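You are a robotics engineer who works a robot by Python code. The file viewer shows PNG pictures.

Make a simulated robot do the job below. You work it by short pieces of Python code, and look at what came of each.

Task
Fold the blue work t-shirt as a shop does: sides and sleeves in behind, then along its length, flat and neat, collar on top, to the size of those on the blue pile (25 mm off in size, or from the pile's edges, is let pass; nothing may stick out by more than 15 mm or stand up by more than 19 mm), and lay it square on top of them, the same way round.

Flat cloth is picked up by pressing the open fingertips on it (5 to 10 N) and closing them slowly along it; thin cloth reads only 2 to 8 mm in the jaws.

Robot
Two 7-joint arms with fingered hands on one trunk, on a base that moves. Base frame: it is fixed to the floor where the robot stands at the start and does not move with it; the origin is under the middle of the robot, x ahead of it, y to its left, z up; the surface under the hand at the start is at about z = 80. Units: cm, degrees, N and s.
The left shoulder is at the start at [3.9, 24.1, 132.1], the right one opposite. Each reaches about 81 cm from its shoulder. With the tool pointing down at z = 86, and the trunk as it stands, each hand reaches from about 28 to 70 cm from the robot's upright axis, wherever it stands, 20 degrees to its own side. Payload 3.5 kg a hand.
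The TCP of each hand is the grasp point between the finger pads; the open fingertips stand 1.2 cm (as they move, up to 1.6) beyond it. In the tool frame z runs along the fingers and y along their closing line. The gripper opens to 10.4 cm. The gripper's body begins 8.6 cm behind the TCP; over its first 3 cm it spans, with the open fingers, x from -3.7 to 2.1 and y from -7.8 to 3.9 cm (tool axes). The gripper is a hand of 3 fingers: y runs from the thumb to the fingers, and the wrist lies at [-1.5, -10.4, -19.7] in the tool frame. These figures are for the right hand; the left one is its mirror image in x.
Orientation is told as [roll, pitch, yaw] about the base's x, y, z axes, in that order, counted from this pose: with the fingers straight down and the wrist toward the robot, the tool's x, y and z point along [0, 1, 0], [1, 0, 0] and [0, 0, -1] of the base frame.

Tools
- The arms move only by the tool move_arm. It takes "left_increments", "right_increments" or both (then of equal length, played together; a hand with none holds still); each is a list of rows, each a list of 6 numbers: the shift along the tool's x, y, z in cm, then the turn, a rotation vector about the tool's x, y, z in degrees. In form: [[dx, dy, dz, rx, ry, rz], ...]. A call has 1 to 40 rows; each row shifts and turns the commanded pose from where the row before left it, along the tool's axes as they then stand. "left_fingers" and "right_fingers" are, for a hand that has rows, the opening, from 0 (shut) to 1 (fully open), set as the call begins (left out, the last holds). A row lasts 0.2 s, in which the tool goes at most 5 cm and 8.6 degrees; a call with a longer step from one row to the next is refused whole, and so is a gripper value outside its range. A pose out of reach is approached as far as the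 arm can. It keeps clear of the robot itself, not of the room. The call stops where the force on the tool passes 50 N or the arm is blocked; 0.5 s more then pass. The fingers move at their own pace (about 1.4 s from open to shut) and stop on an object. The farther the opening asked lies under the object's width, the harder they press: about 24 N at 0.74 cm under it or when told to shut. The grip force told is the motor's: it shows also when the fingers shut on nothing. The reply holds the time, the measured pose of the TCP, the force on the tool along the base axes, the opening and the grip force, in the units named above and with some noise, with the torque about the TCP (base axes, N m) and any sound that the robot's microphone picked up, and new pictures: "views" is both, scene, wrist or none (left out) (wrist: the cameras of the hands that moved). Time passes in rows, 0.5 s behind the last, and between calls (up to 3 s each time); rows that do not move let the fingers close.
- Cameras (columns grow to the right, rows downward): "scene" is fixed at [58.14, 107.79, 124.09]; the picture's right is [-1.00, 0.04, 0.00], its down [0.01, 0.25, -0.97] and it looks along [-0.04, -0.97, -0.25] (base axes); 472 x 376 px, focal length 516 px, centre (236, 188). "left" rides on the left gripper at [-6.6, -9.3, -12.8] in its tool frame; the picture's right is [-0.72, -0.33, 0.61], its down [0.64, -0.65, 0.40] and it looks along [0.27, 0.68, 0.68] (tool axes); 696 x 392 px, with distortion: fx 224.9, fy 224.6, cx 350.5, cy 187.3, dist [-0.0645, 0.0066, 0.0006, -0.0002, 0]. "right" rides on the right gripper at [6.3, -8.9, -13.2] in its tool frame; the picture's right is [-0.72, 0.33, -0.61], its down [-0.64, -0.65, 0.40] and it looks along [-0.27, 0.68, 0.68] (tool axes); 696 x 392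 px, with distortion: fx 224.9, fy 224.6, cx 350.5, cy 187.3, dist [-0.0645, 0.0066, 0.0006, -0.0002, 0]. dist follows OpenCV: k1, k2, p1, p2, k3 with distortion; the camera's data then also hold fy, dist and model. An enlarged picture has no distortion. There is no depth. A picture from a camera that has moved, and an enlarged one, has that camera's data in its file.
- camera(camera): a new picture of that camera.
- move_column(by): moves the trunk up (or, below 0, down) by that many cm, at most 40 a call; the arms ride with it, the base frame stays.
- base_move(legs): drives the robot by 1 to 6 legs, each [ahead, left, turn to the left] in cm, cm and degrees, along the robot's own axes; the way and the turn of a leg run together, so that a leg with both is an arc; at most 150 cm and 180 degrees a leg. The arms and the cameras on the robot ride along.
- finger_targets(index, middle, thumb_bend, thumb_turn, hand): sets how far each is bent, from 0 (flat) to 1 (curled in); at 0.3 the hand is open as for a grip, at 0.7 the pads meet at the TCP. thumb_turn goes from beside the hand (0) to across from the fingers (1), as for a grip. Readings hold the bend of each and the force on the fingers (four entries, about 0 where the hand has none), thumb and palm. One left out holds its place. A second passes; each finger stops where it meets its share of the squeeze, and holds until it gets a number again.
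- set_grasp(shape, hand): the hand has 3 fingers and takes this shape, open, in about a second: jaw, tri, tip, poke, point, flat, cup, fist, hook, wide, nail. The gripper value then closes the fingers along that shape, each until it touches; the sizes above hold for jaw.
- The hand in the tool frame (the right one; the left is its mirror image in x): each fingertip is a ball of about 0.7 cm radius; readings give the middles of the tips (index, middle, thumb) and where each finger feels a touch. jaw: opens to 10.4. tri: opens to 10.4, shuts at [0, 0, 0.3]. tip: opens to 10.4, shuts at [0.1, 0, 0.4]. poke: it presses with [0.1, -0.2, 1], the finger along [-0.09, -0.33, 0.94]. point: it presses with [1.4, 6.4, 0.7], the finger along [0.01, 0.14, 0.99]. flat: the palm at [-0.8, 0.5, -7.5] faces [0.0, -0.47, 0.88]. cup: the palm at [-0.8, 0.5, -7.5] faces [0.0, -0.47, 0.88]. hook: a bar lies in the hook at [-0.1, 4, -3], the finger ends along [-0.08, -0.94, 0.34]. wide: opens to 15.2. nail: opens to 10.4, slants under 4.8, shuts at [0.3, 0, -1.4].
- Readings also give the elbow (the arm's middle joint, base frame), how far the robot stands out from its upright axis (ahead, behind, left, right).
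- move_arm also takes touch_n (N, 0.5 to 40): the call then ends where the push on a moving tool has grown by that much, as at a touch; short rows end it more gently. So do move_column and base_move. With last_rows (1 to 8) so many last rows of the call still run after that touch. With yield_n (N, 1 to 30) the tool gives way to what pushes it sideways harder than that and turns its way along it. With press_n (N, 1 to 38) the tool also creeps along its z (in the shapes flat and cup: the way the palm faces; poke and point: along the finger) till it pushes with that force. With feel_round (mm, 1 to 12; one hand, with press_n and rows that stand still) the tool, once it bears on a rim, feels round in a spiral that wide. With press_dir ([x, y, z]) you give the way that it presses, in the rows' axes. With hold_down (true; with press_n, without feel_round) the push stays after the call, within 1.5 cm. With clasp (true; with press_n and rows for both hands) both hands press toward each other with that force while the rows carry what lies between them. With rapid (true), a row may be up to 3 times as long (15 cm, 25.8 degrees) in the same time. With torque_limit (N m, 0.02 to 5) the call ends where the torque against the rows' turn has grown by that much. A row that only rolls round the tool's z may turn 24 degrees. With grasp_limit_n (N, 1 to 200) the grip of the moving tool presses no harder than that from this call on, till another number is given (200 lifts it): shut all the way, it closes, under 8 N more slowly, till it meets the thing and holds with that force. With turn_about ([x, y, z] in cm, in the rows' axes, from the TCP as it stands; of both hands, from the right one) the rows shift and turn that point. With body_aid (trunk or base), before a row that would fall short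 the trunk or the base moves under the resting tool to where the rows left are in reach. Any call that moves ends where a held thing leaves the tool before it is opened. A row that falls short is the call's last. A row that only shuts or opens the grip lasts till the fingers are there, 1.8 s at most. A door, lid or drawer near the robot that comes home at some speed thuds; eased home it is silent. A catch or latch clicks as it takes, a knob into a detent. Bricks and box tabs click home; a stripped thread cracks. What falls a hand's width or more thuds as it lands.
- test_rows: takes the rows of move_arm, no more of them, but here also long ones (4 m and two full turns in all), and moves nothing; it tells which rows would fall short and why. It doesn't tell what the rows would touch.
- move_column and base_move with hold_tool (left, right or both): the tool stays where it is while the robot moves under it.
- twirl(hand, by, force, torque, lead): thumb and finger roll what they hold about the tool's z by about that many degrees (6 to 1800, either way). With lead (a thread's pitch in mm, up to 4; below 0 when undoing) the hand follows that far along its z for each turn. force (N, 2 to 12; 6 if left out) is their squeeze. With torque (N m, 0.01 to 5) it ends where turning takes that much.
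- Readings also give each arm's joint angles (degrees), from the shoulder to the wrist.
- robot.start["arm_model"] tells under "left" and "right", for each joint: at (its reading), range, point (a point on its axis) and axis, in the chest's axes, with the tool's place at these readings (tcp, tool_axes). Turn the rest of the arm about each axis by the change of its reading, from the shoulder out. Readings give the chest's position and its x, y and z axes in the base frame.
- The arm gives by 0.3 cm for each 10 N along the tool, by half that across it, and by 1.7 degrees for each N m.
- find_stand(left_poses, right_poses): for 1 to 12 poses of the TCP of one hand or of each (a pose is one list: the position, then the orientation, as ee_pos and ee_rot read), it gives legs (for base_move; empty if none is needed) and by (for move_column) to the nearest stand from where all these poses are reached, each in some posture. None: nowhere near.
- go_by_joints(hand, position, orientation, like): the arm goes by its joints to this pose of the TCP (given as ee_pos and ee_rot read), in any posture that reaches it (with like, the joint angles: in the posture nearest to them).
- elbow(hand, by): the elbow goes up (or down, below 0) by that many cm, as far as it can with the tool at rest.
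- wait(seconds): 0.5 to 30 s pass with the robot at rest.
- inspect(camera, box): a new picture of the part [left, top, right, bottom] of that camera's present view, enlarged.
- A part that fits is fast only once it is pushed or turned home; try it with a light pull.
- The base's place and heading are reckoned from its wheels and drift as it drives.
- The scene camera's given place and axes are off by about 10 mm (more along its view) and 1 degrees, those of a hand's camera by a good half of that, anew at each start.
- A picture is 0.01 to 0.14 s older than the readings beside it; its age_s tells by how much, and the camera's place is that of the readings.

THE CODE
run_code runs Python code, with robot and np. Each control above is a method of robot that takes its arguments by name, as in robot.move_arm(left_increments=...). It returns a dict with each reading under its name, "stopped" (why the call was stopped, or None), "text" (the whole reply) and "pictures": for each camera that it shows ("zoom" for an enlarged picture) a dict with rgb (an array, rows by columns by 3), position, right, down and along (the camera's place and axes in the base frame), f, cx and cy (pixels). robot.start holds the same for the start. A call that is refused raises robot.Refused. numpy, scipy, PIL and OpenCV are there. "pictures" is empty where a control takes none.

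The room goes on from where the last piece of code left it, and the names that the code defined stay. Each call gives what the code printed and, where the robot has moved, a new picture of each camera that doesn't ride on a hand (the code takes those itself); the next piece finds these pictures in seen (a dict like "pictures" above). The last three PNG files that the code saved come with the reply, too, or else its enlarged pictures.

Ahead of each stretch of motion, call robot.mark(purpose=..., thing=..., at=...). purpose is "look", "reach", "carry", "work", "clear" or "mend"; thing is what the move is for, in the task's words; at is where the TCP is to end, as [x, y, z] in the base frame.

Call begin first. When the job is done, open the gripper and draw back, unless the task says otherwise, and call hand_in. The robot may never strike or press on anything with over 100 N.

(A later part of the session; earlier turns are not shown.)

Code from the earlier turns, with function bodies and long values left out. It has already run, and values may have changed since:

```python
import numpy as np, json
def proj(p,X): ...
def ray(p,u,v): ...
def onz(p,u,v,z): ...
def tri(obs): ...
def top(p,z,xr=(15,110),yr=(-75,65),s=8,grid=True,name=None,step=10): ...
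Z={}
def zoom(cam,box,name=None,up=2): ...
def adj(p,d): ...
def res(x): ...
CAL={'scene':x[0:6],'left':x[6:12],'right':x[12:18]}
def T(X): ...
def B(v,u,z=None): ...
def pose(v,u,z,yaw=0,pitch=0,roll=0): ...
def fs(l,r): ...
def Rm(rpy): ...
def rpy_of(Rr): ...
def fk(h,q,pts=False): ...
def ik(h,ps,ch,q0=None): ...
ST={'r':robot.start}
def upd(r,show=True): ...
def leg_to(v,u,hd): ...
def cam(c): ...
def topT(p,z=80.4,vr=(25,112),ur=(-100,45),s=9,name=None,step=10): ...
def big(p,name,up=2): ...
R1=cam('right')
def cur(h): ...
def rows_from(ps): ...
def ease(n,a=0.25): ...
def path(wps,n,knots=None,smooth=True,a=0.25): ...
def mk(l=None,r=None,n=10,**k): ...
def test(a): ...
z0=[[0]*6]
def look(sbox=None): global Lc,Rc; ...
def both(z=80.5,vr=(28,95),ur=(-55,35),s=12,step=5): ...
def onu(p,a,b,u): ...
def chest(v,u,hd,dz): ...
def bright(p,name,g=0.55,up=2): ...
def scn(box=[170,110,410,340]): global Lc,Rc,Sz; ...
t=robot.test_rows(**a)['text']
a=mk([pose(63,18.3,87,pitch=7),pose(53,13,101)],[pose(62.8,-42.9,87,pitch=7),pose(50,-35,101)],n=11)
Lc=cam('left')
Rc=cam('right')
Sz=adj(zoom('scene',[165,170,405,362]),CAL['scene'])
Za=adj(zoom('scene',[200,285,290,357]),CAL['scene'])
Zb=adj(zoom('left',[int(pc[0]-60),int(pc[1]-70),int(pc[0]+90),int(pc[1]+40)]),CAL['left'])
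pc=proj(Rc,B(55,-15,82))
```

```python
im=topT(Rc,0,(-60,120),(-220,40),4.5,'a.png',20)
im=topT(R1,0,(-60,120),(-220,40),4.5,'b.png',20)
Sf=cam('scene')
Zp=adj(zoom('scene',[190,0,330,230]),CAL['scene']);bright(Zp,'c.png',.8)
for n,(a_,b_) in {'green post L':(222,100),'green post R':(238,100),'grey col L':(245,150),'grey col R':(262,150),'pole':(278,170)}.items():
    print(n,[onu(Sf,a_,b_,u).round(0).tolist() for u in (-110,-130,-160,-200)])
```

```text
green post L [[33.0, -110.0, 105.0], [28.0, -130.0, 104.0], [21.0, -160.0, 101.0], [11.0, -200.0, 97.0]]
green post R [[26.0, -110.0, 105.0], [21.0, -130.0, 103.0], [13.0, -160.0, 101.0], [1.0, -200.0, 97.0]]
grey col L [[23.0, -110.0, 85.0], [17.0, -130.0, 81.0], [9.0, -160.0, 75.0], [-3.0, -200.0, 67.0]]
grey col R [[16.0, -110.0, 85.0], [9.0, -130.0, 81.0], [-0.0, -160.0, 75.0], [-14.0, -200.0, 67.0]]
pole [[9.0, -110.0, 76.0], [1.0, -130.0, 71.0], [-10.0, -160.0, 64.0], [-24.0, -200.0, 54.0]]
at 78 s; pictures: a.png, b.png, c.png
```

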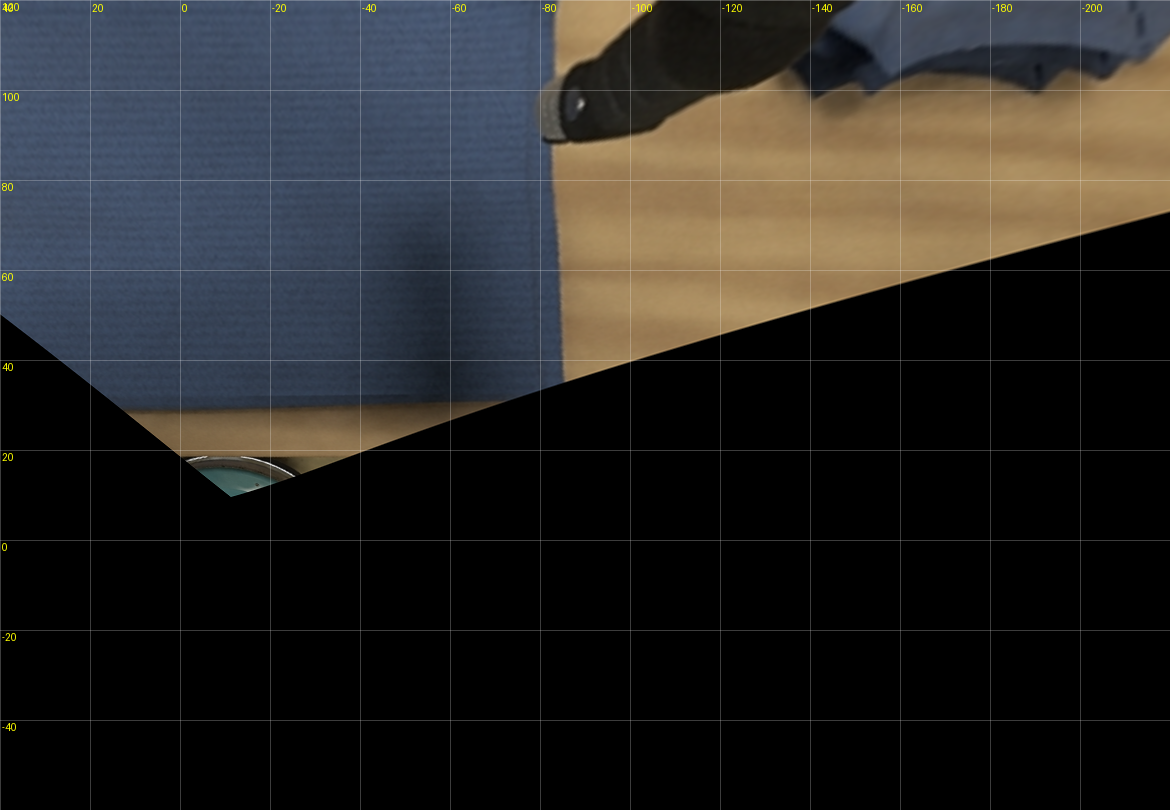

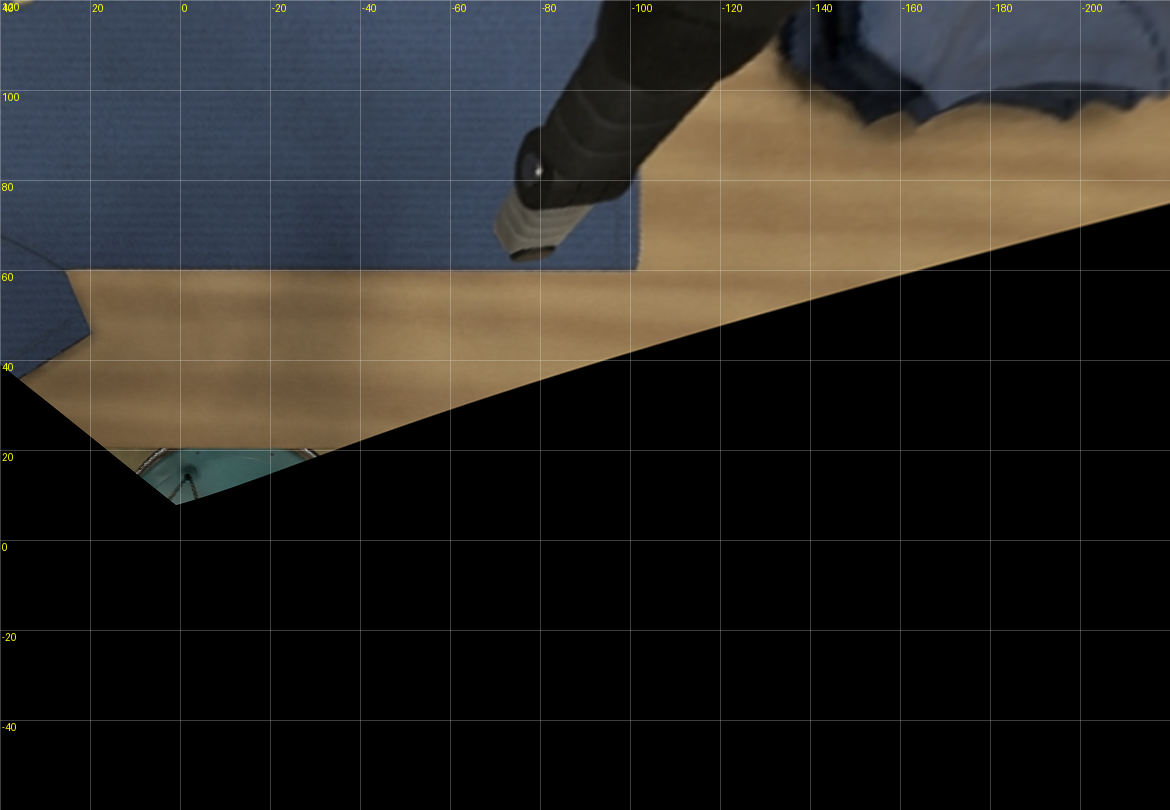

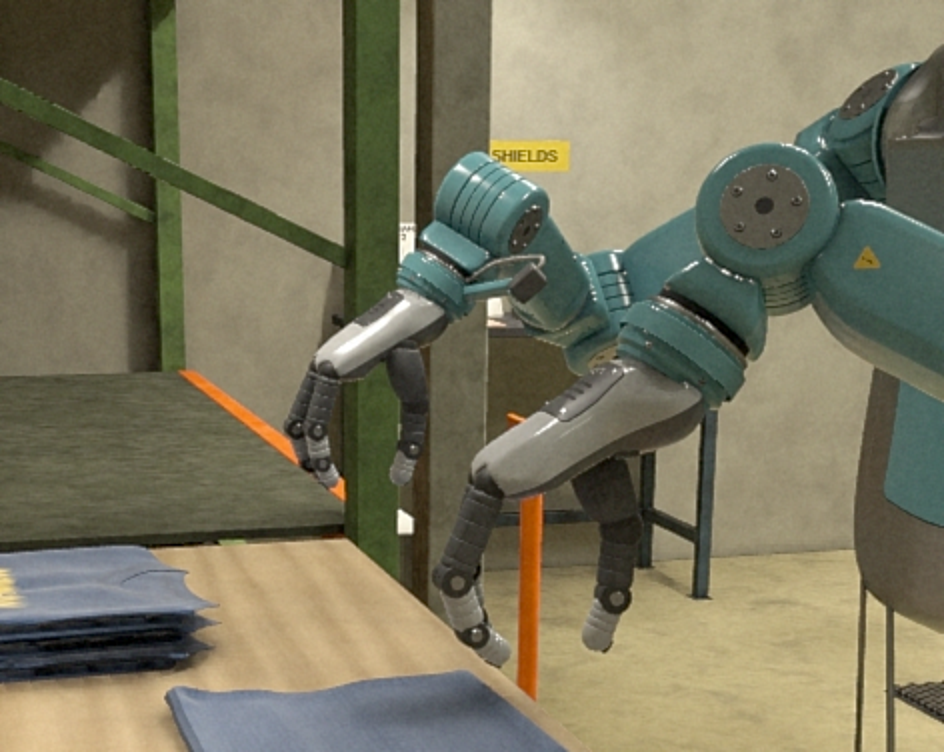

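```python
import time
def chk(ch,h,poses,q0):
    q=q0;o=[]
    for ps in poses:
        q,e=ik(h,ps,ch,q); el=T(ch[0]+ch[1]@fk(h,q,True)[2][3])
        o.append((float(round(e,1)),int(q[3]),int(q[5]),el.round(0).astype(int).tolist()))
    return o,q
t0=time.time()
for v0,u0,hd,dz in [(10,15,-45,-6),(12,20,-60,-6),(8,10,-35,-6),(14,25,-60,-6),(12,20,-45,-6)]:
    ch=chest(v0,u0,hd,dz)
    print(v0,u0,hd,dz)
    for h,v in [('left',60.3),('right',41.7)]:
        o,q=chk(ch,h,[pose(v,-12.2,z,yaw=-90) for z in (82,95,108,119)],ST['r'][h+'_joint angles']); print('  ',h,o,q.round(0))
print(time.time()-t0)
for v0,dz in [(18,-20),(18,-15),(16,-20),(20,-12)]:
    ch=chest(v0,-69.7,0,dz)
    o,q=chk(ch,'left',[pose(v,-60.4,z,pitch=p) for v,z,p in [(91,87.3,-10),(80,96,-15),(70,107,-25),(58,122,-30),(58,122,-45)]],[50,20,-30,40,30,-50,10]); print(v0,dz,o)
```

```text
10 15 -45 -6
   left [(0.0, 72, -52, [52, 24, 105]), (0.0, 89, -69, [55, 25, 109]), (0.0, 93, -84, [58, 23, 114]), (0.0, 88, -95, [59, 19, 121])] [ 79.  30. -37.  88.  70. -96.  -1.]
   right [(0.0, 71, -107, [14, -12, 102]), (2.0, 91, -113, [14, -4, 101]), (9.5, 106, -113, [14, -5, 102]), (15.7, 110, -113, [17, -8, 104])] [  37.  -22.  -40.  111.  -45. -114.   52.]
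12 20 -60 -6
   left [(0.0, 84, -47, [58, 26, 106]), (0.0, 100, -64, [61, 26, 111]), (0.0, 104, -81, [63, 23, 115]), (0.0, 99, -95, [64, 19, 121])] [ 75.  46. -34. 100.  72. -95.   9.]
   right [(0.0, 60, -95, [13, -5, 105]), (0.2, 79, -113, [14, -4, 105]), (0.0, 83, -113, [16, -16, 126]), (0.0, 77, -113, [16, -15, 135])] [ 113.  -14.  -84.   78.   73. -114.  115.]
8 10 -35 -6
   left [(0.0, 64, -55, [47, 22, 105]), (0.0, 81, -71, [50, 23, 109]), (0.0, 86, -86, [53, 21, 114]), (0.0, 80, -96, [54, 18, 121])] [ 80.  22. -36.  81.  70. -96. -10.]
   right [(0.0, 73, -112, [16, -15, 102]), (3.6, 95, -113, [13, -7, 100]), (11.0, 112, -113, [13, -7, 100]), (17.3, 117, -113, [16, -9, 102])] [  29.  -22.  -41.  118.  -57. -114.   53.]
14 25 -60 -6
   left [(0.0, 76, -48, [58, 26, 106]), (0.0, 93, -66, [62, 26, 110]), (0.0, 97, -83, [64, 23, 115]), (0.0, 92, -95, [64, 20, 121])] [ 78.  36. -37.  92.  66. -95.  10.]
   right [(0.0, 64, -93, [12, -3, 104]), (0.0, 82, -113, [14, -5, 106]), (5.5, 90, -113, [16, -1, 107]), (0.0, 81, -113, [15, -13, 134])] [ 110.   -6.  -82.   82.   69. -114.  110.]
12 20 -45 -6
   left [(0.0, 64, -51, [52, 24, 106]), (0.0, 82, -68, [56, 25, 109]), (0.0, 86, -83, [58, 23, 115]), (0.0, 81, -94, [59, 20, 121])] [ 81.  21. -39.  81.  65. -94.  -1.]
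   right [(0.0, 78, -106, [13, -10, 102]), (0.0, 94, -113, [16, 0, 101]), (7.5, 108, -113, [17, -1, 102]), (13.7, 110, -113, [20, -4, 105])] [  39.  -22.  -32.  111.  -48. -114.   44.]
1.655355453491211
18 -20 [(0.0, 49, -62, [52, -47, 100]), (0.0, 97, -92, [50, -42, 96]), (0.0, 124, -113, [52, -39, 101]), (0.0, 130, -113, [47, -33, 127]), (0.0, 141, -113, [46, -33, 128])]
18 -15 [(0.0, 39, -53, [51, -49, 105]), (0.0, 95, -85, [47, -43, 98]), (0.0, 125, -108, [47, -42, 98]), (0.0, 137, -113, [48, -33, 129]), (1.7, 142, -111, [46, -34, 133])]
16 -20 [(0.0, 34, -55, [51, -49, 103]), (0.0, 91, -88, [48, -43, 97]), (0.0, 120, -111, [49, -42, 98]), (0.0, 127, -113, [46, -33, 125]), (0.0, 139, -113, [46, -33, 126])]
20 -12 [(0.0, 45, -53, [52, -48, 105]), (0.0, 98, -83, [47, -42, 99]), (0.0, 129, -106, [47, -41, 99]), (7.0, 142, -113, [44, -59, 100]), (4.4, 142, -113, [46, -59, 102])]
at 78 s; pictures: none, as the robot has not moved
```

```python
print('left foot',T(onz(adj(Z['d'],CAL['left']),345/2,551/2,0)).round(0),T(onz(adj(Z['d'],CAL['left']),310/2,588/2,0)).round(0))
for v0,u0,hd,dz in [(12,20,-60,-6),(14,18,-55,-6),(16,18,-55,-6),(16,18,-55,0),(16,20,-60,0),(17,16,-60,0),(15,15,-50,0)]:
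    ch=chest(v0,u0,hd,dz)
    print(v0,u0,hd,dz)
    for h,v in [('left',60.3),('right',41.7)]:
        q=ST['r'][h+'_joint angles']
        for z in (82,92):
            q,e=ik(h,pose(v,-12.2,z,yaw=-90),ch,q); print('   ',h,z,round(e,1),q.round(0),end='')
        print()
```

```text
left foot [36. 37.  0.] [36. 42.  0.]
12 20 -60 -6
    left 82 0.0 [ 34.  42. -43.  85.  52. -47.  -5.]    left 92 0.0 [ 40.  48. -40.  98.  56. -60.   3.]
    right 82 0.0 [ 43. -18. -73.  61.  -6. -96.  99.]    right 92 0.0 [  48.  -17.  -69.   76.   -3. -112.   93.]
14 18 -55 -6
    left 82 0.0 [ 36.  38. -47.  87.  50. -49.  -3.]    left 92 0.0 [ 42.  43. -44. 100.  53. -62.   4.]
    right 82 0.0 [  38.  -10.  -72.   74.   -8. -104.  101.]    right 92 0.0 [  29.  -19.  -53.   88.  -32. -114.   76.]
16 18 -55 -6
    left 82 0.0 [ 35.  38. -49.  90.  46. -49.   2.]    left 92 0.0 [ 42.  43. -45. 103.  51. -63.   8.]
    right 82 0.0 [  36.   -7.  -72.   81.   -9. -106.  101.]    right 92 0.0 [  24.  -18.  -51.   94.  -37. -114.   71.]
16 18 -55 0
    left 82 0.0 [ 33.  33. -52.  77.  48. -40.  -5.]    left 92 0.0 [ 37.  40. -49.  95.  48. -54.   4.]
    right 82 0.0 [ 32.  -9. -73.  67. -10. -94. 105.]    right 92 0.0 [  37.   -7.  -70.   86.   -8. -112.   98.]
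16 20 -60 0
    left 82 0.0 [ 31.  37. -51.  78.  46. -39.  -0.]    left 92 0.0 [ 35.  44. -47.  96.  48. -53.   8.]
    right 82 0.0 [ 35. -13. -74.  60.  -9. -89. 102.]    right 92 0.0 [  39.  -10.  -71.   80.   -6. -107.   95.]
17 16 -60 0
    left 82 0.0 [ 27.  44. -52.  88.  42. -37.   7.]    left 92 0.0 [ 31.  52. -48. 105.  46. -51.  14.]
    right 82 0.0 [ 31. -13. -77.  65. -12. -94. 104.]    right 92 0.0 [  35.  -11.  -74.   85.   -9. -112.   97.]
15 15 -50 0
    left 82 0.0 [ 34.  31. -52.  76.  51. -41. -12.]    left 92 0.0 [ 38.  38. -49.  94.  51. -55.  -1.]
    right 82 0.0 [ 31.  -9. -73.  69. -11. -98. 109.]    right 92 0.0 [  28.  -10.  -63.   87.  -20. -114.   94.]
at 78 s; pictures: none, as the robot has not moved
```

```python
robot.mark(purpose='reach',thing='blue work t-shirt, middle line for the fold along its length',at=B(60.3,-12.2,82).tolist())
lg=leg_to(14.5,16.5,-55); print(lg)
r=upd(robot.base_move(legs=[lg])); print(r['stands out'])
Lc=cam('left');Rc=cam('right')
topT(Lc,81.3,(28,100),(-100,35),9,'a.png',5);topT(Rc,81.3,(28,100),(-100,35),9,'b.png',5); bright(Rc,'c.png',.7)
```

```text
[0.30080231562132975, 34.25085820482504, -54.83908769737694]
t 80.9 stopped None base [10.2, 19.23, -40.6] [14.4 16.3] chest z 126.28
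left [ 66.73 -11.95 100.96] rpy [ -0.2   0.  -53.8] F [0.2, -0.1, 0.0] w 4.14 gf 0.0 ff [0.1, 0.0, 0.1, 0.0, 0.0, 0.0] q [47.9, 42.7, -36.5, 108.1, 37.3, -85.7, 39.2]
right [ 26.19 -37.85 100.97] rpy [ -0.1  -0.1 -54.1] F [-0.6, -0.5, -0.2] w 4.11 gf 0.0 ff [0.0, 0.1, 0.1, 0.0, 0.1, 0.1] q [49.3, 43.1, -42.6, 115.7, 35.7, -89.2, 47.8]
[60.0, 24.0, 51.0, 51.0]
at 81 s; pictures: scene, a.png, b.png, c.png
```

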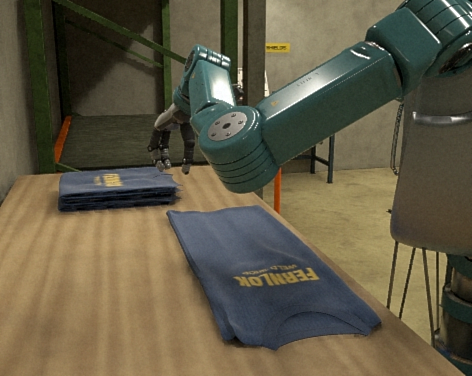

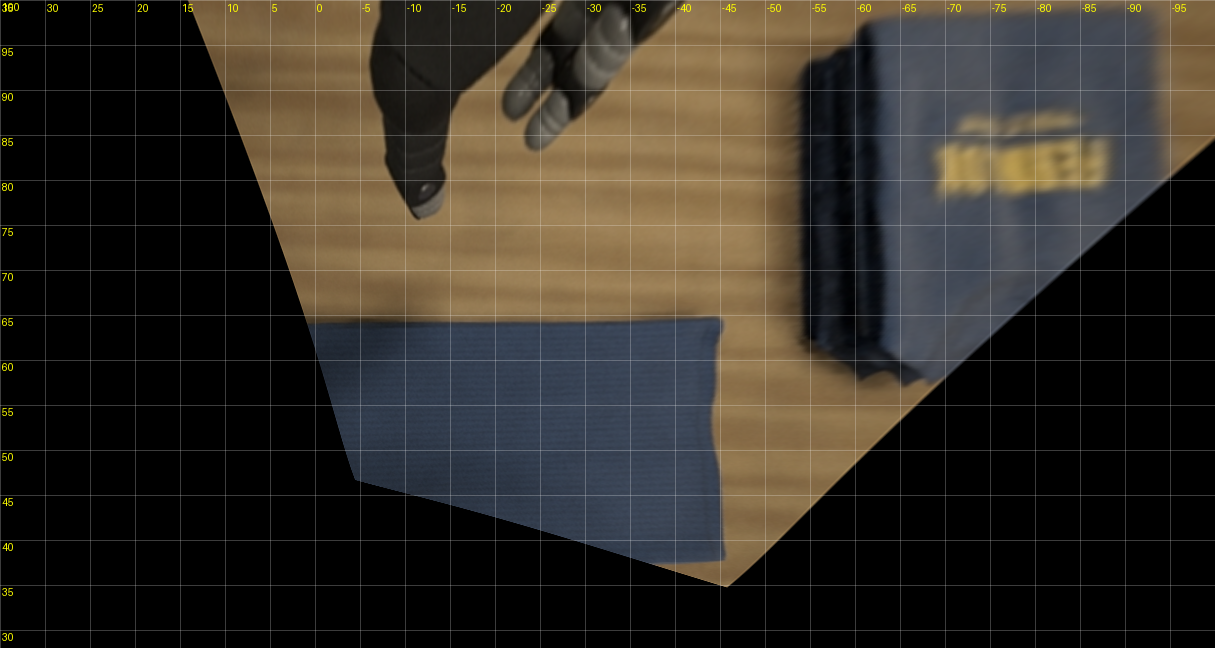

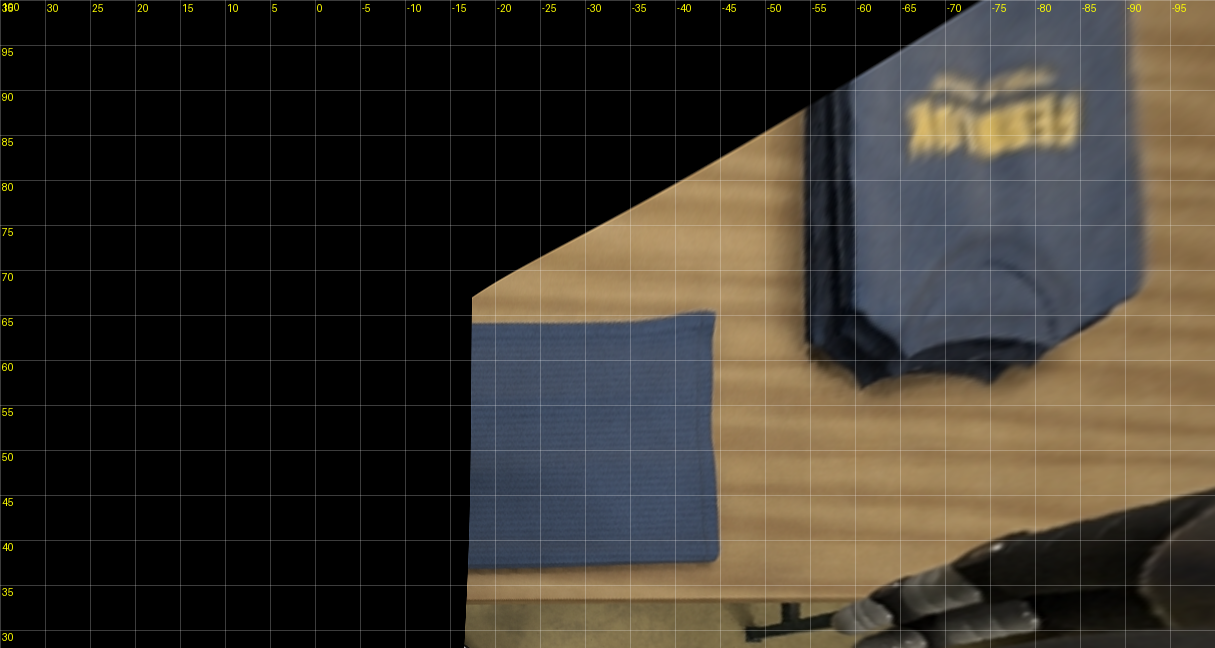

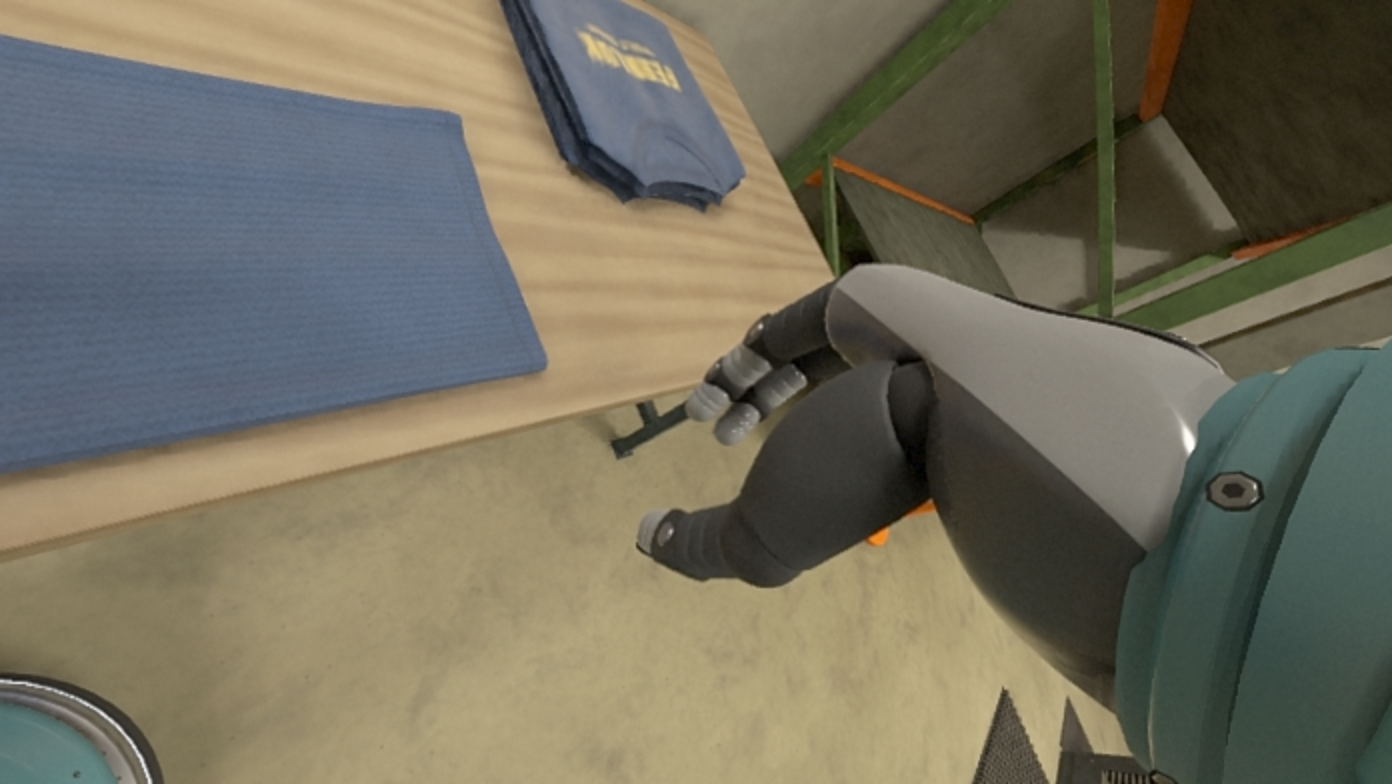

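```python
def bearing_x(p1,a1,p2,a2):
    d1=ray(p1,*a1)[:2];d2=ray(p2,*a2)[:2]
    t=np.linalg.solve(np.stack([d1,-d2],1),p2['position'][:2]-p1['position'][:2]); return T(p1['position'][:2]+t[0]*d1).round(0)
print('post',bearing_x(Sf,(230,100),Rc,(1250/2,282/2)),'pole',bearing_x(Sf,(278,170),Rc,(915/2,510/2)),T(onz(Rc,878/2,540/2,0)).round(0),'right foot',T(onz(Rc,622/2,450/2,0)).round(0))
topT(Lc,85,(50,100),(-95,-45),14,'a.png',5);topT(Rc,85,(50,100),(-95,-45),14,'b.png',5)
PL1,PR1=Lc,Rc
for half in (9.3,9.0,8.5):
    a=mk([pose(63,-12.2,93,yaw=-75),pose(50.5+half,-12.3,84.5,yaw=-90)],[pose(35,-21,91,yaw=-75),pose(50.5-half,-12.3,84.5,yaw=-90)],n=14,knots=[0,.6,1])
    print(half,robot.test_rows(**a)['text'])
```

```text
post [  14. -169.] pole [ -21. -190.] [ -36. -211.    0.] right foot [  39. -103.    0.]
9.3 every row is in reach
left fingertips at the last pose, as now bent (base frame): [[61.1, -0.9, 84.1], [62.7, -0.5, 84.1], [60.3, 4.8, 84.2]]
right fingertips at the last pose, as now bent (base frame): [[44.2, -5.0, 84.1], [42.5, -5.3, 84.1], [42.3, 0.5, 84.2]]
9.0 every row is in reach
left fingertips at the last pose, as now bent (base frame): [[60.8, -1.0, 84.1], [62.4, -0.6, 84.1], [60.0, 4.7, 84.2]]
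right fingertips at the last pose, as now bent (base frame): [[44.4, -4.9, 84.1], [42.8, -5.3, 84.1], [42.5, 0.5, 84.2]]
8.5 every row is in reach
left fingertips at the last pose, as now bent (base frame): [[60.3, -1.1, 84.1], [61.9, -0.7, 84.1], [59.5, 4.6, 84.2]]
right fingertips at the last pose, as now bent (base frame): [[44.9, -4.8, 84.1], [43.3, -5.2, 84.1], [43.0, 0.6, 84.2]]
at 81 s; pictures: scene, a.png, b.png
```

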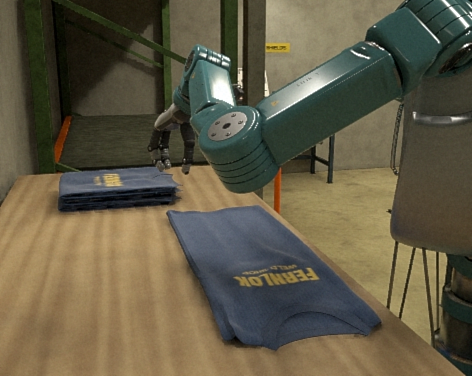

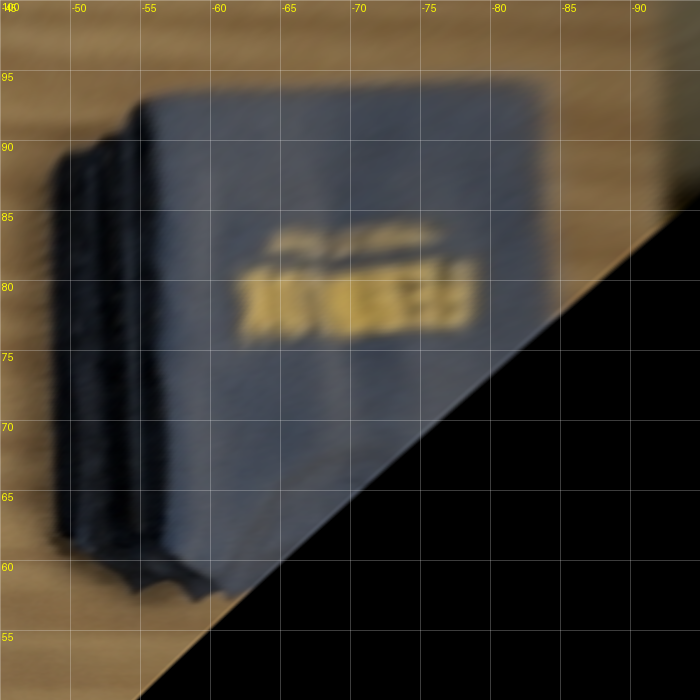

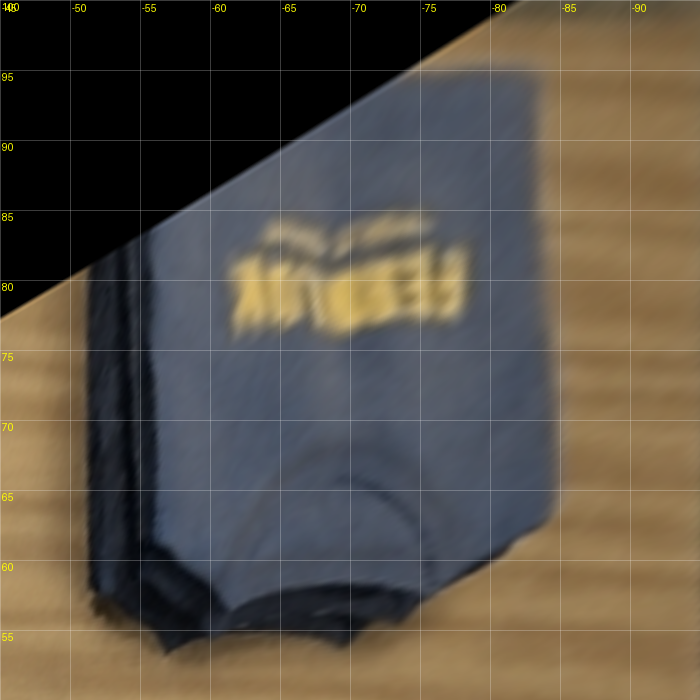

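```python
half=9.0
a=mk([pose(63,-12.2,93,yaw=-75),pose(50.55+half,-12.1,84.5,yaw=-90)],[pose(35,-21,91,yaw=-75),pose(50.55-half,-12.1,84.5,yaw=-90)],n=14,knots=[0,.6,1])
r=upd(robot.move_arm(**a,left_fingers=0.5,right_fingers=0.5))
Lc=cam('left');Rc=cam('right')
both(81.3,(28,75),(-55,35),13); Sz=adj(zoom('scene',[140,100,420,362]),CAL['scene']);bright(Sz,'c.png',.8)
```

```text
t 84.1 stopped None base [10.21, 19.26, -40.6] [14.4 16.4] chest z 126.23
left [ 59.5  -12.09  84.52] rpy [  0.2   0.1 -90. ] F [0.1, 1.0, 1.0] w 5.0 gf 0.1 ff [0.0, 0.1, 0.2, 0.0, 0.1, 0.1] q [34.8, 41.4, -46.4, 96.2, 47.6, -53.0, 2.2]
right [ 41.53 -12.11  84.52] rpy [  0.1  -0.2 -90.1] F [-2.9, -1.8, -0.9] w 5.0 gf 0.1 ff [0.1, 0.1, 0.0, 0.1, 0.0, 0.0] q [41.9, -8.1, -77.4, 82.3, -1.3, -111.5, 106.7]
at 84 s; pictures: scene, a.png, b.png, c.png
```

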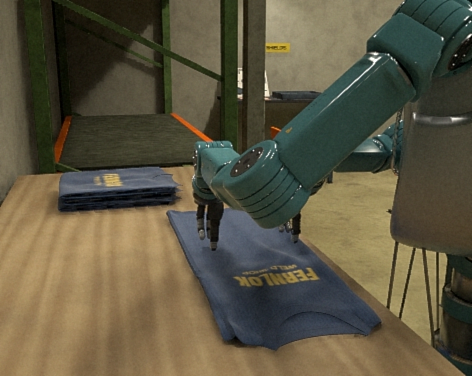

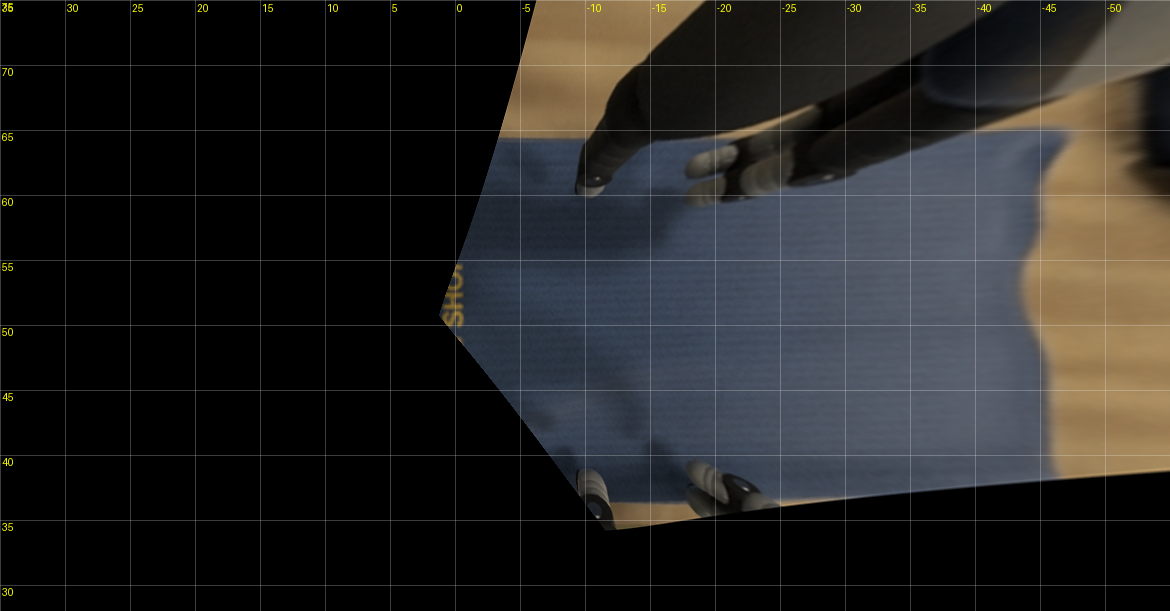

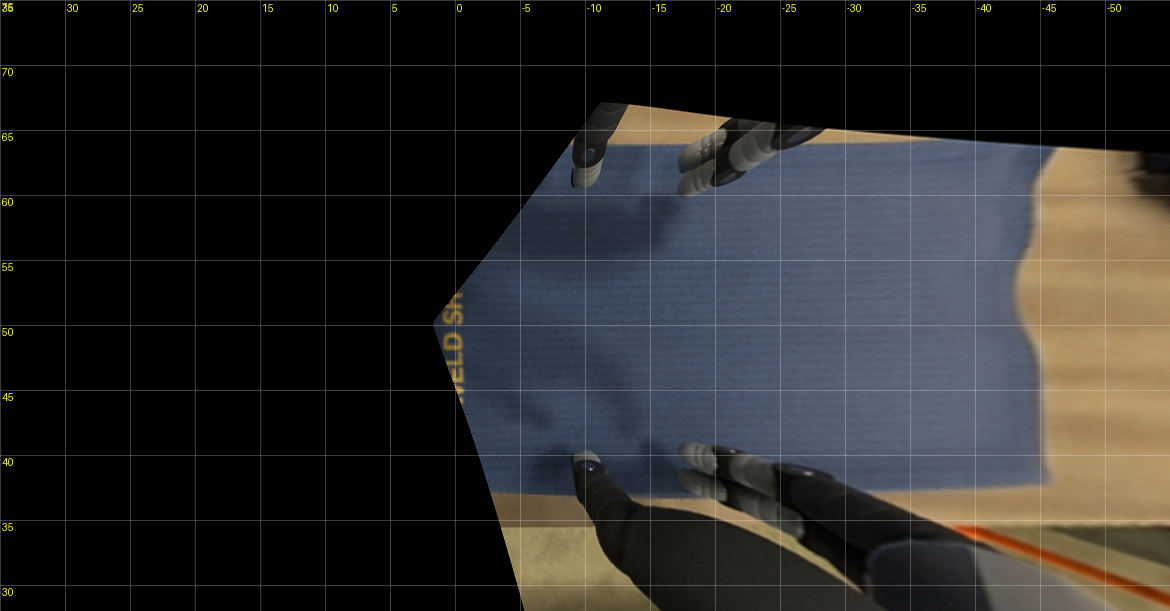

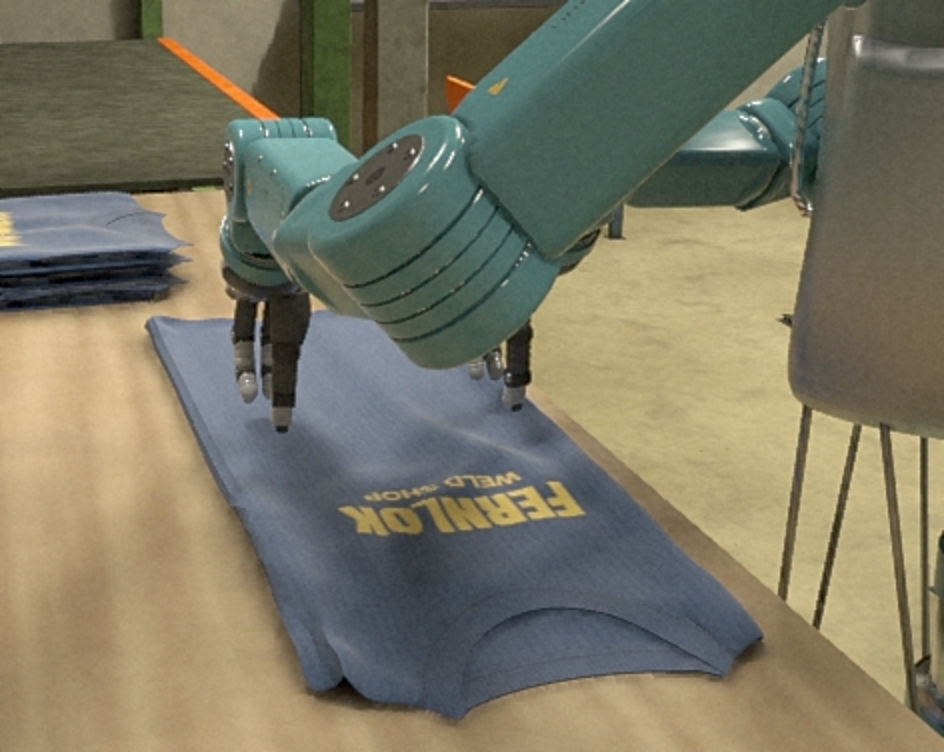

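```python
dn=[[0,0,0.4,0,0,0]]*9
r=upd(robot.move_arm(left_increments=dn,right_increments=dn,touch_n=3))
robot.mark(purpose='work',thing='blue work t-shirt, pinch the middle line',at=B(59.5,-12.1,81.4).tolist())
r=upd(robot.move_arm(left_increments=z0*4,right_increments=z0*4,press_n=8))
```

```text
t 86.5 stopped stopped in row 9 (right hand): the force on the tool changed by as much as was asked; the commanded pose now lies on the row's line, as far along as the tool got base [10.21, 19.26, -40.6] [14.4 16.4] chest z 126.3
left [ 59.53 -12.06  81.64] rpy [  0.2   0.1 -90. ] F [-0.3, 0.2, 0.8] w 5.18 gf 0.0 ff [0.0, 0.1, 0.0, 0.0, 0.0, 0.0] q [33.3, 39.6, -47.5, 91.5, 46.8, -48.8, -0.1]
right [ 41.56 -12.12  81.62] rpy [  0.1  -0.2 -90. ] F [0.5, 0.0, 1.8] w 5.11 gf 0.1 ff [0.1, 0.0, 0.0, 0.0, 0.0, 0.0] q [46.9, -7.6, -86.5, 77.1, 8.3, -106.0, 115.6]
t 87.9 stopped None base [10.22, 19.26, -40.6] [14.4 16.4] chest z 126.31
left [ 59.54 -12.14  81.52] rpy [  0.2  -0.1 -90. ] F [-0.8, 1.9, 8.5] w 5.25 gf 0.1 ff [0.1, 0.1, 0.0, 0.0, 0.0, 0.1] q [33.2, 39.3, -47.5, 91.0, 46.8, -48.4, -0.3]
right [ 41.58 -12.1   81.51] rpy [  0.2  -0.4 -89.9] F [2.2, -0.3, 8.4] w 5.18 gf 0.0 ff [0.1, 0.0, 0.0, 0.1, 0.1, 0.1] q [46.7, -7.7, -86.7, 76.8, 8.0, -105.7, 115.6]
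at 88 s; pictures: scene
```

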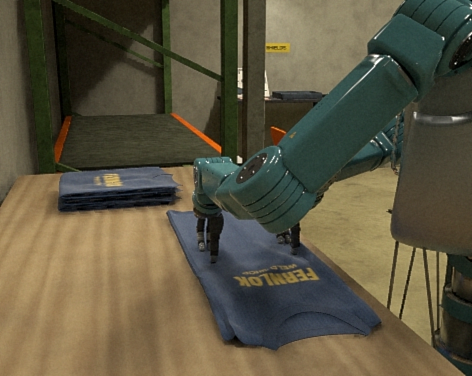

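```python
r=upd(robot.move_arm(left_increments=z0*12,right_increments=z0*12,press_n=8,left_fingers=0,right_fingers=0,grasp_limit_n=7))
r=upd(robot.move_arm(left_increments=z0*2,right_increments=z0*2,left_fingers=0,right_fingers=0,grasp_limit_n=22))
print(r['left_fingertips'],r['right_fingertips'])
Lc=cam('left');Rc=cam('right');bright(Lc,'a.png',.65);bright(Rc,'b.png',.65)
Sz=adj(zoom('scene',[160,180,390,362]),CAL['scene']);bright(Sz,'c.png',.8)
```

```text
t 90.9 stopped None base [10.21, 19.26, -40.6] [14.4 16.4] chest z 126.3
left [ 59.53 -12.22  81.56] rpy [  0.2  -0.2 -90. ] F [-0.3, 0.1, 7.9] w 0.33 gf 7.1 ff [0.0, 0.1, 0.1, 0.1, 0.1, 0.0] q [33.3, 39.3, -47.5, 90.9, 46.9, -48.4, -0.4]
right [ 41.56 -12.08  81.56] rpy [  0.2  -0.1 -90. ] F [0.6, 0.2, 6.2] w 0.26 gf 6.9 ff [0.1, 0.0, 0.0, 0.0, 0.0, 0.0] q [46.7, -7.6, -86.4, 77.0, 8.2, -105.8, 115.5]
t 92.0 stopped None base [10.22, 19.26, -40.6] [14.4 16.4] chest z 126.31
left [ 59.52 -12.25  81.6 ] rpy [  0.2  -0.2 -90. ] F [-0.2, -0.3, 9.7] w 0.0 gf 21.7 ff [0.1, 0.0, 0.1, 0.1, 0.0, 0.1] q [33.4, 39.3, -47.4, 91.0, 46.9, -48.4, -0.3]
right [ 41.6  -12.09  81.57] rpy [  0.3  -0.1 -90. ] F [1.6, 0.1, 6.1] w 0.0 gf 22.7 ff [0.1, 0.1, 0.0, 0.1, 0.1, 0.0] q [46.7, -7.6, -86.4, 77.0, 8.1, -105.7, 115.6]
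[[-0.63, 0.18, 0.37], [0.97, 0.36, 0.46], [0.03, -1.5, 0.28]] [[0.64, 0.07, 0.34], [-1.36, 0.19, 0.36], [-0.08, -1.73, 0.24]]
at 92 s; pictures: scene, a.png, b.png, c.png
```

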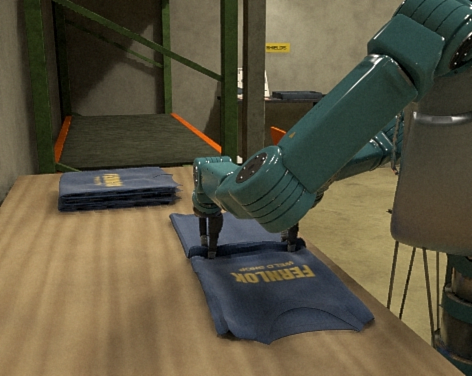

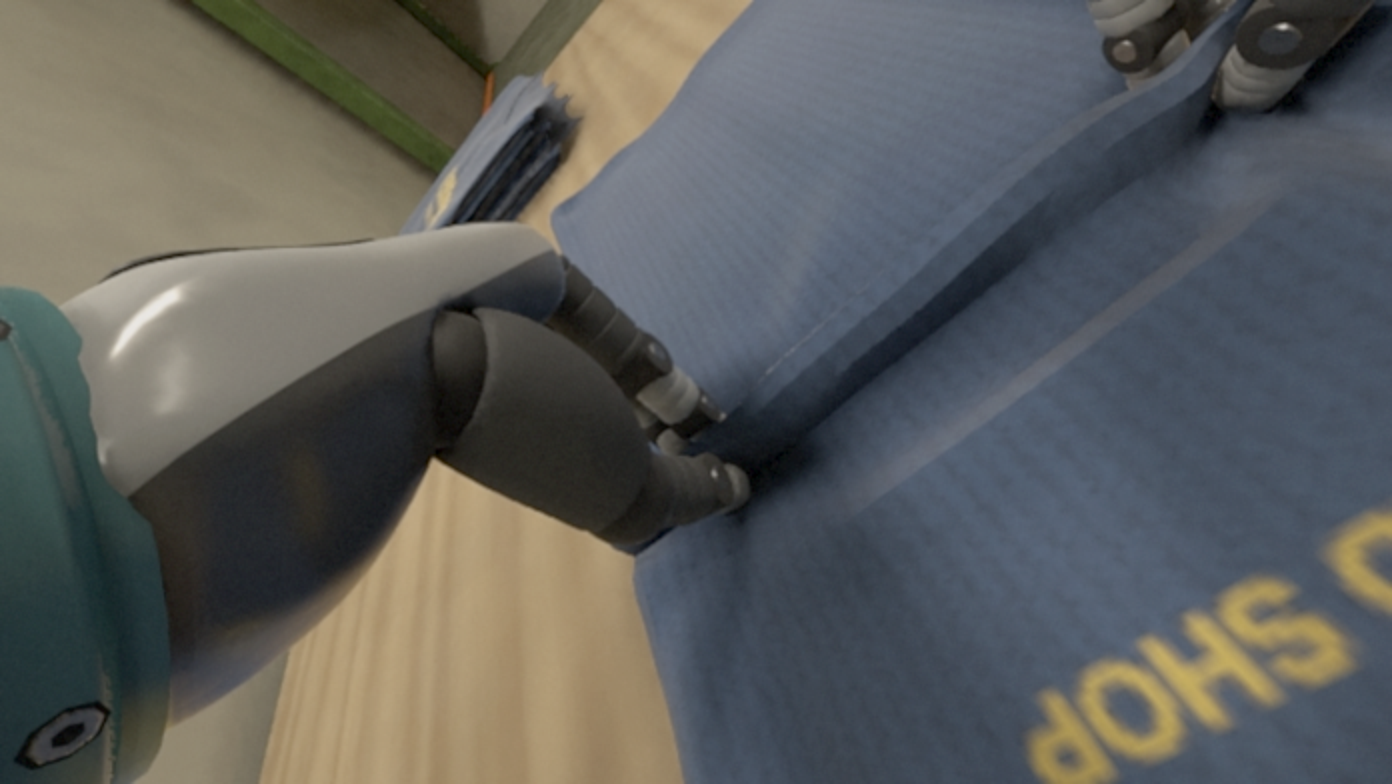

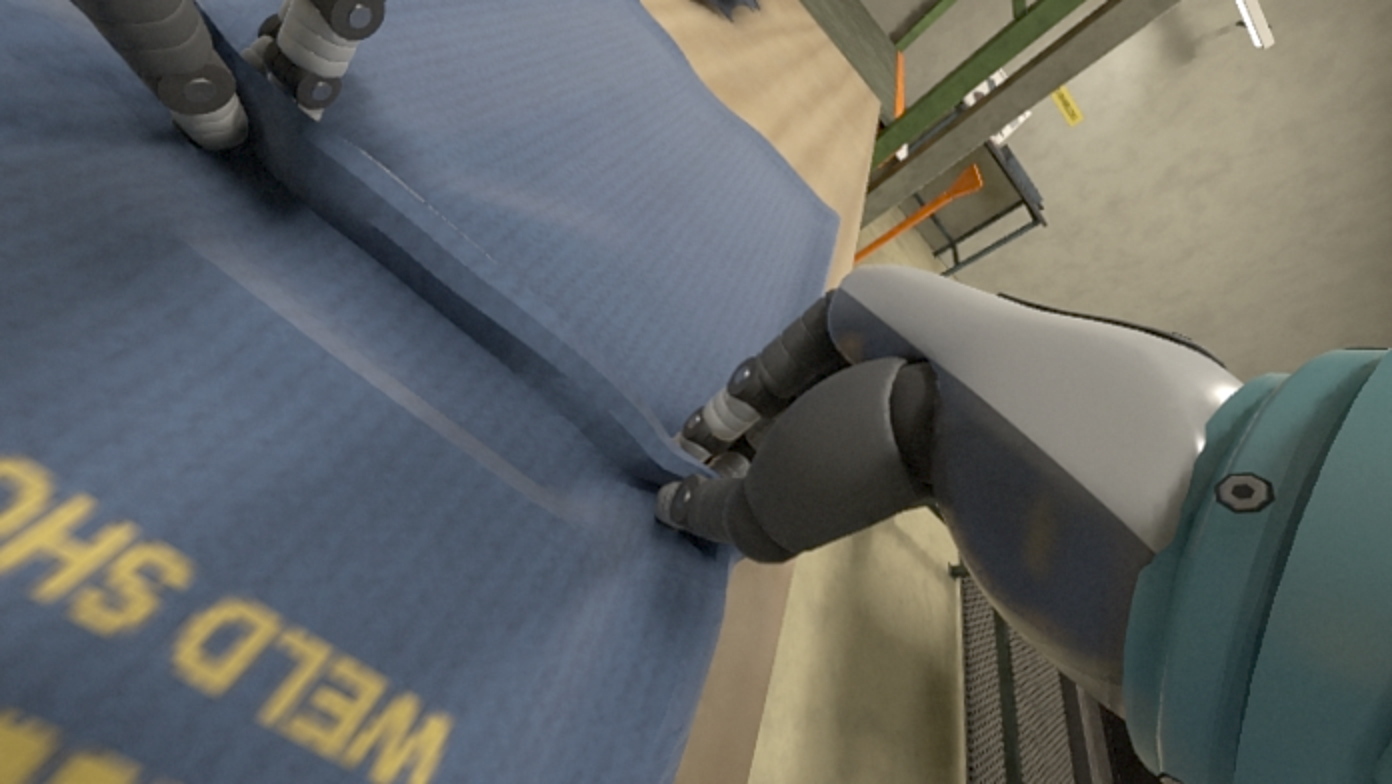

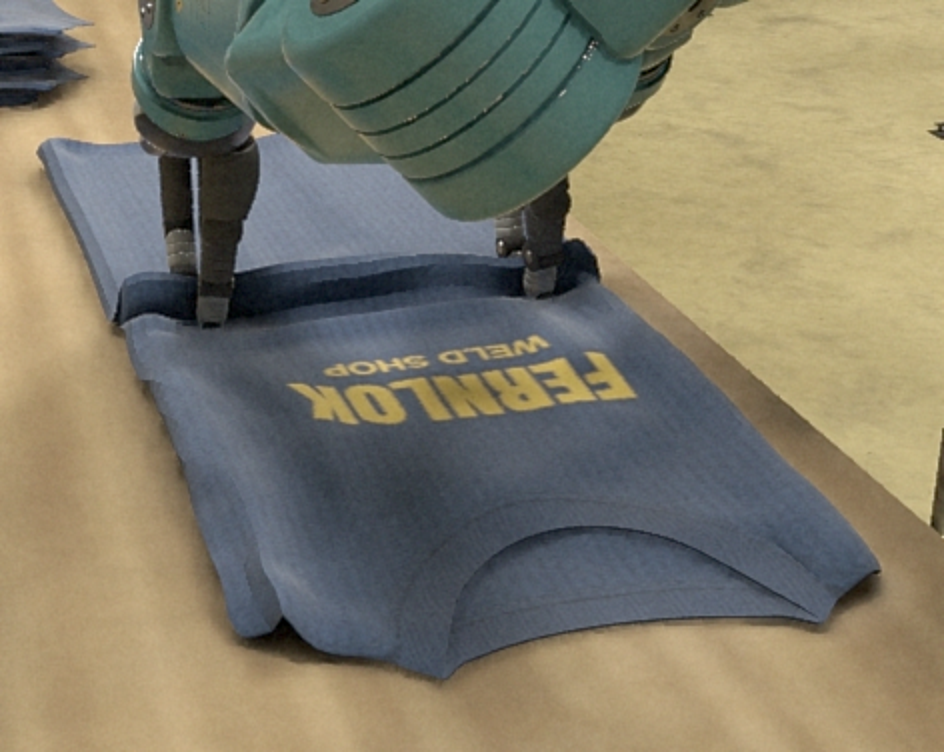

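```python
robot.mark(purpose='work',thing='blue work t-shirt, fold along its length',at=B(59.5,-12.2,120).tolist())
r=upd(robot.move_column(by=14)); print(r['chest axes'])
Lc=cam('left');Rc=cam('right');bright(Lc,'a.png',.65);bright(Rc,'b.png',.65)
Sz=adj(zoom('scene',[150,130,390,322]),CAL['scene']);bright(Sz,'c.png',.7)
```

```text
t 94.6 stopped None base [10.22, 19.26, -40.6] [14.4 16.4] chest z 140.32
left [ 59.51 -12.14  95.02] rpy [  0.1   0.  -90.1] F [-0.6, -0.1, -1.0] w 0.0 gf 22.0 ff [0.0, 0.0, 0.1, 0.0, 0.1, 0.0] q [29.9, 34.0, -42.6, 84.2, 47.8, -50.1, -7.6]
right [ 41.57 -12.13  95.16] rpy [  0.   -0.1 -90. ] F [0.8, 0.1, -0.8] w 0.0 gf 21.8 ff [0.1, 0.0, 0.1, 0.0, 0.0, 0.0] q [45.1, -8.6, -86.2, 71.6, 9.8, -101.8, 114.3]
[[0.7591, -0.6506, -0.0237], [0.6507, 0.7593, 0.0], [0.018, -0.0154, 0.9997]]
at 95 s; pictures: scene, a.png, b.png, c.png
```

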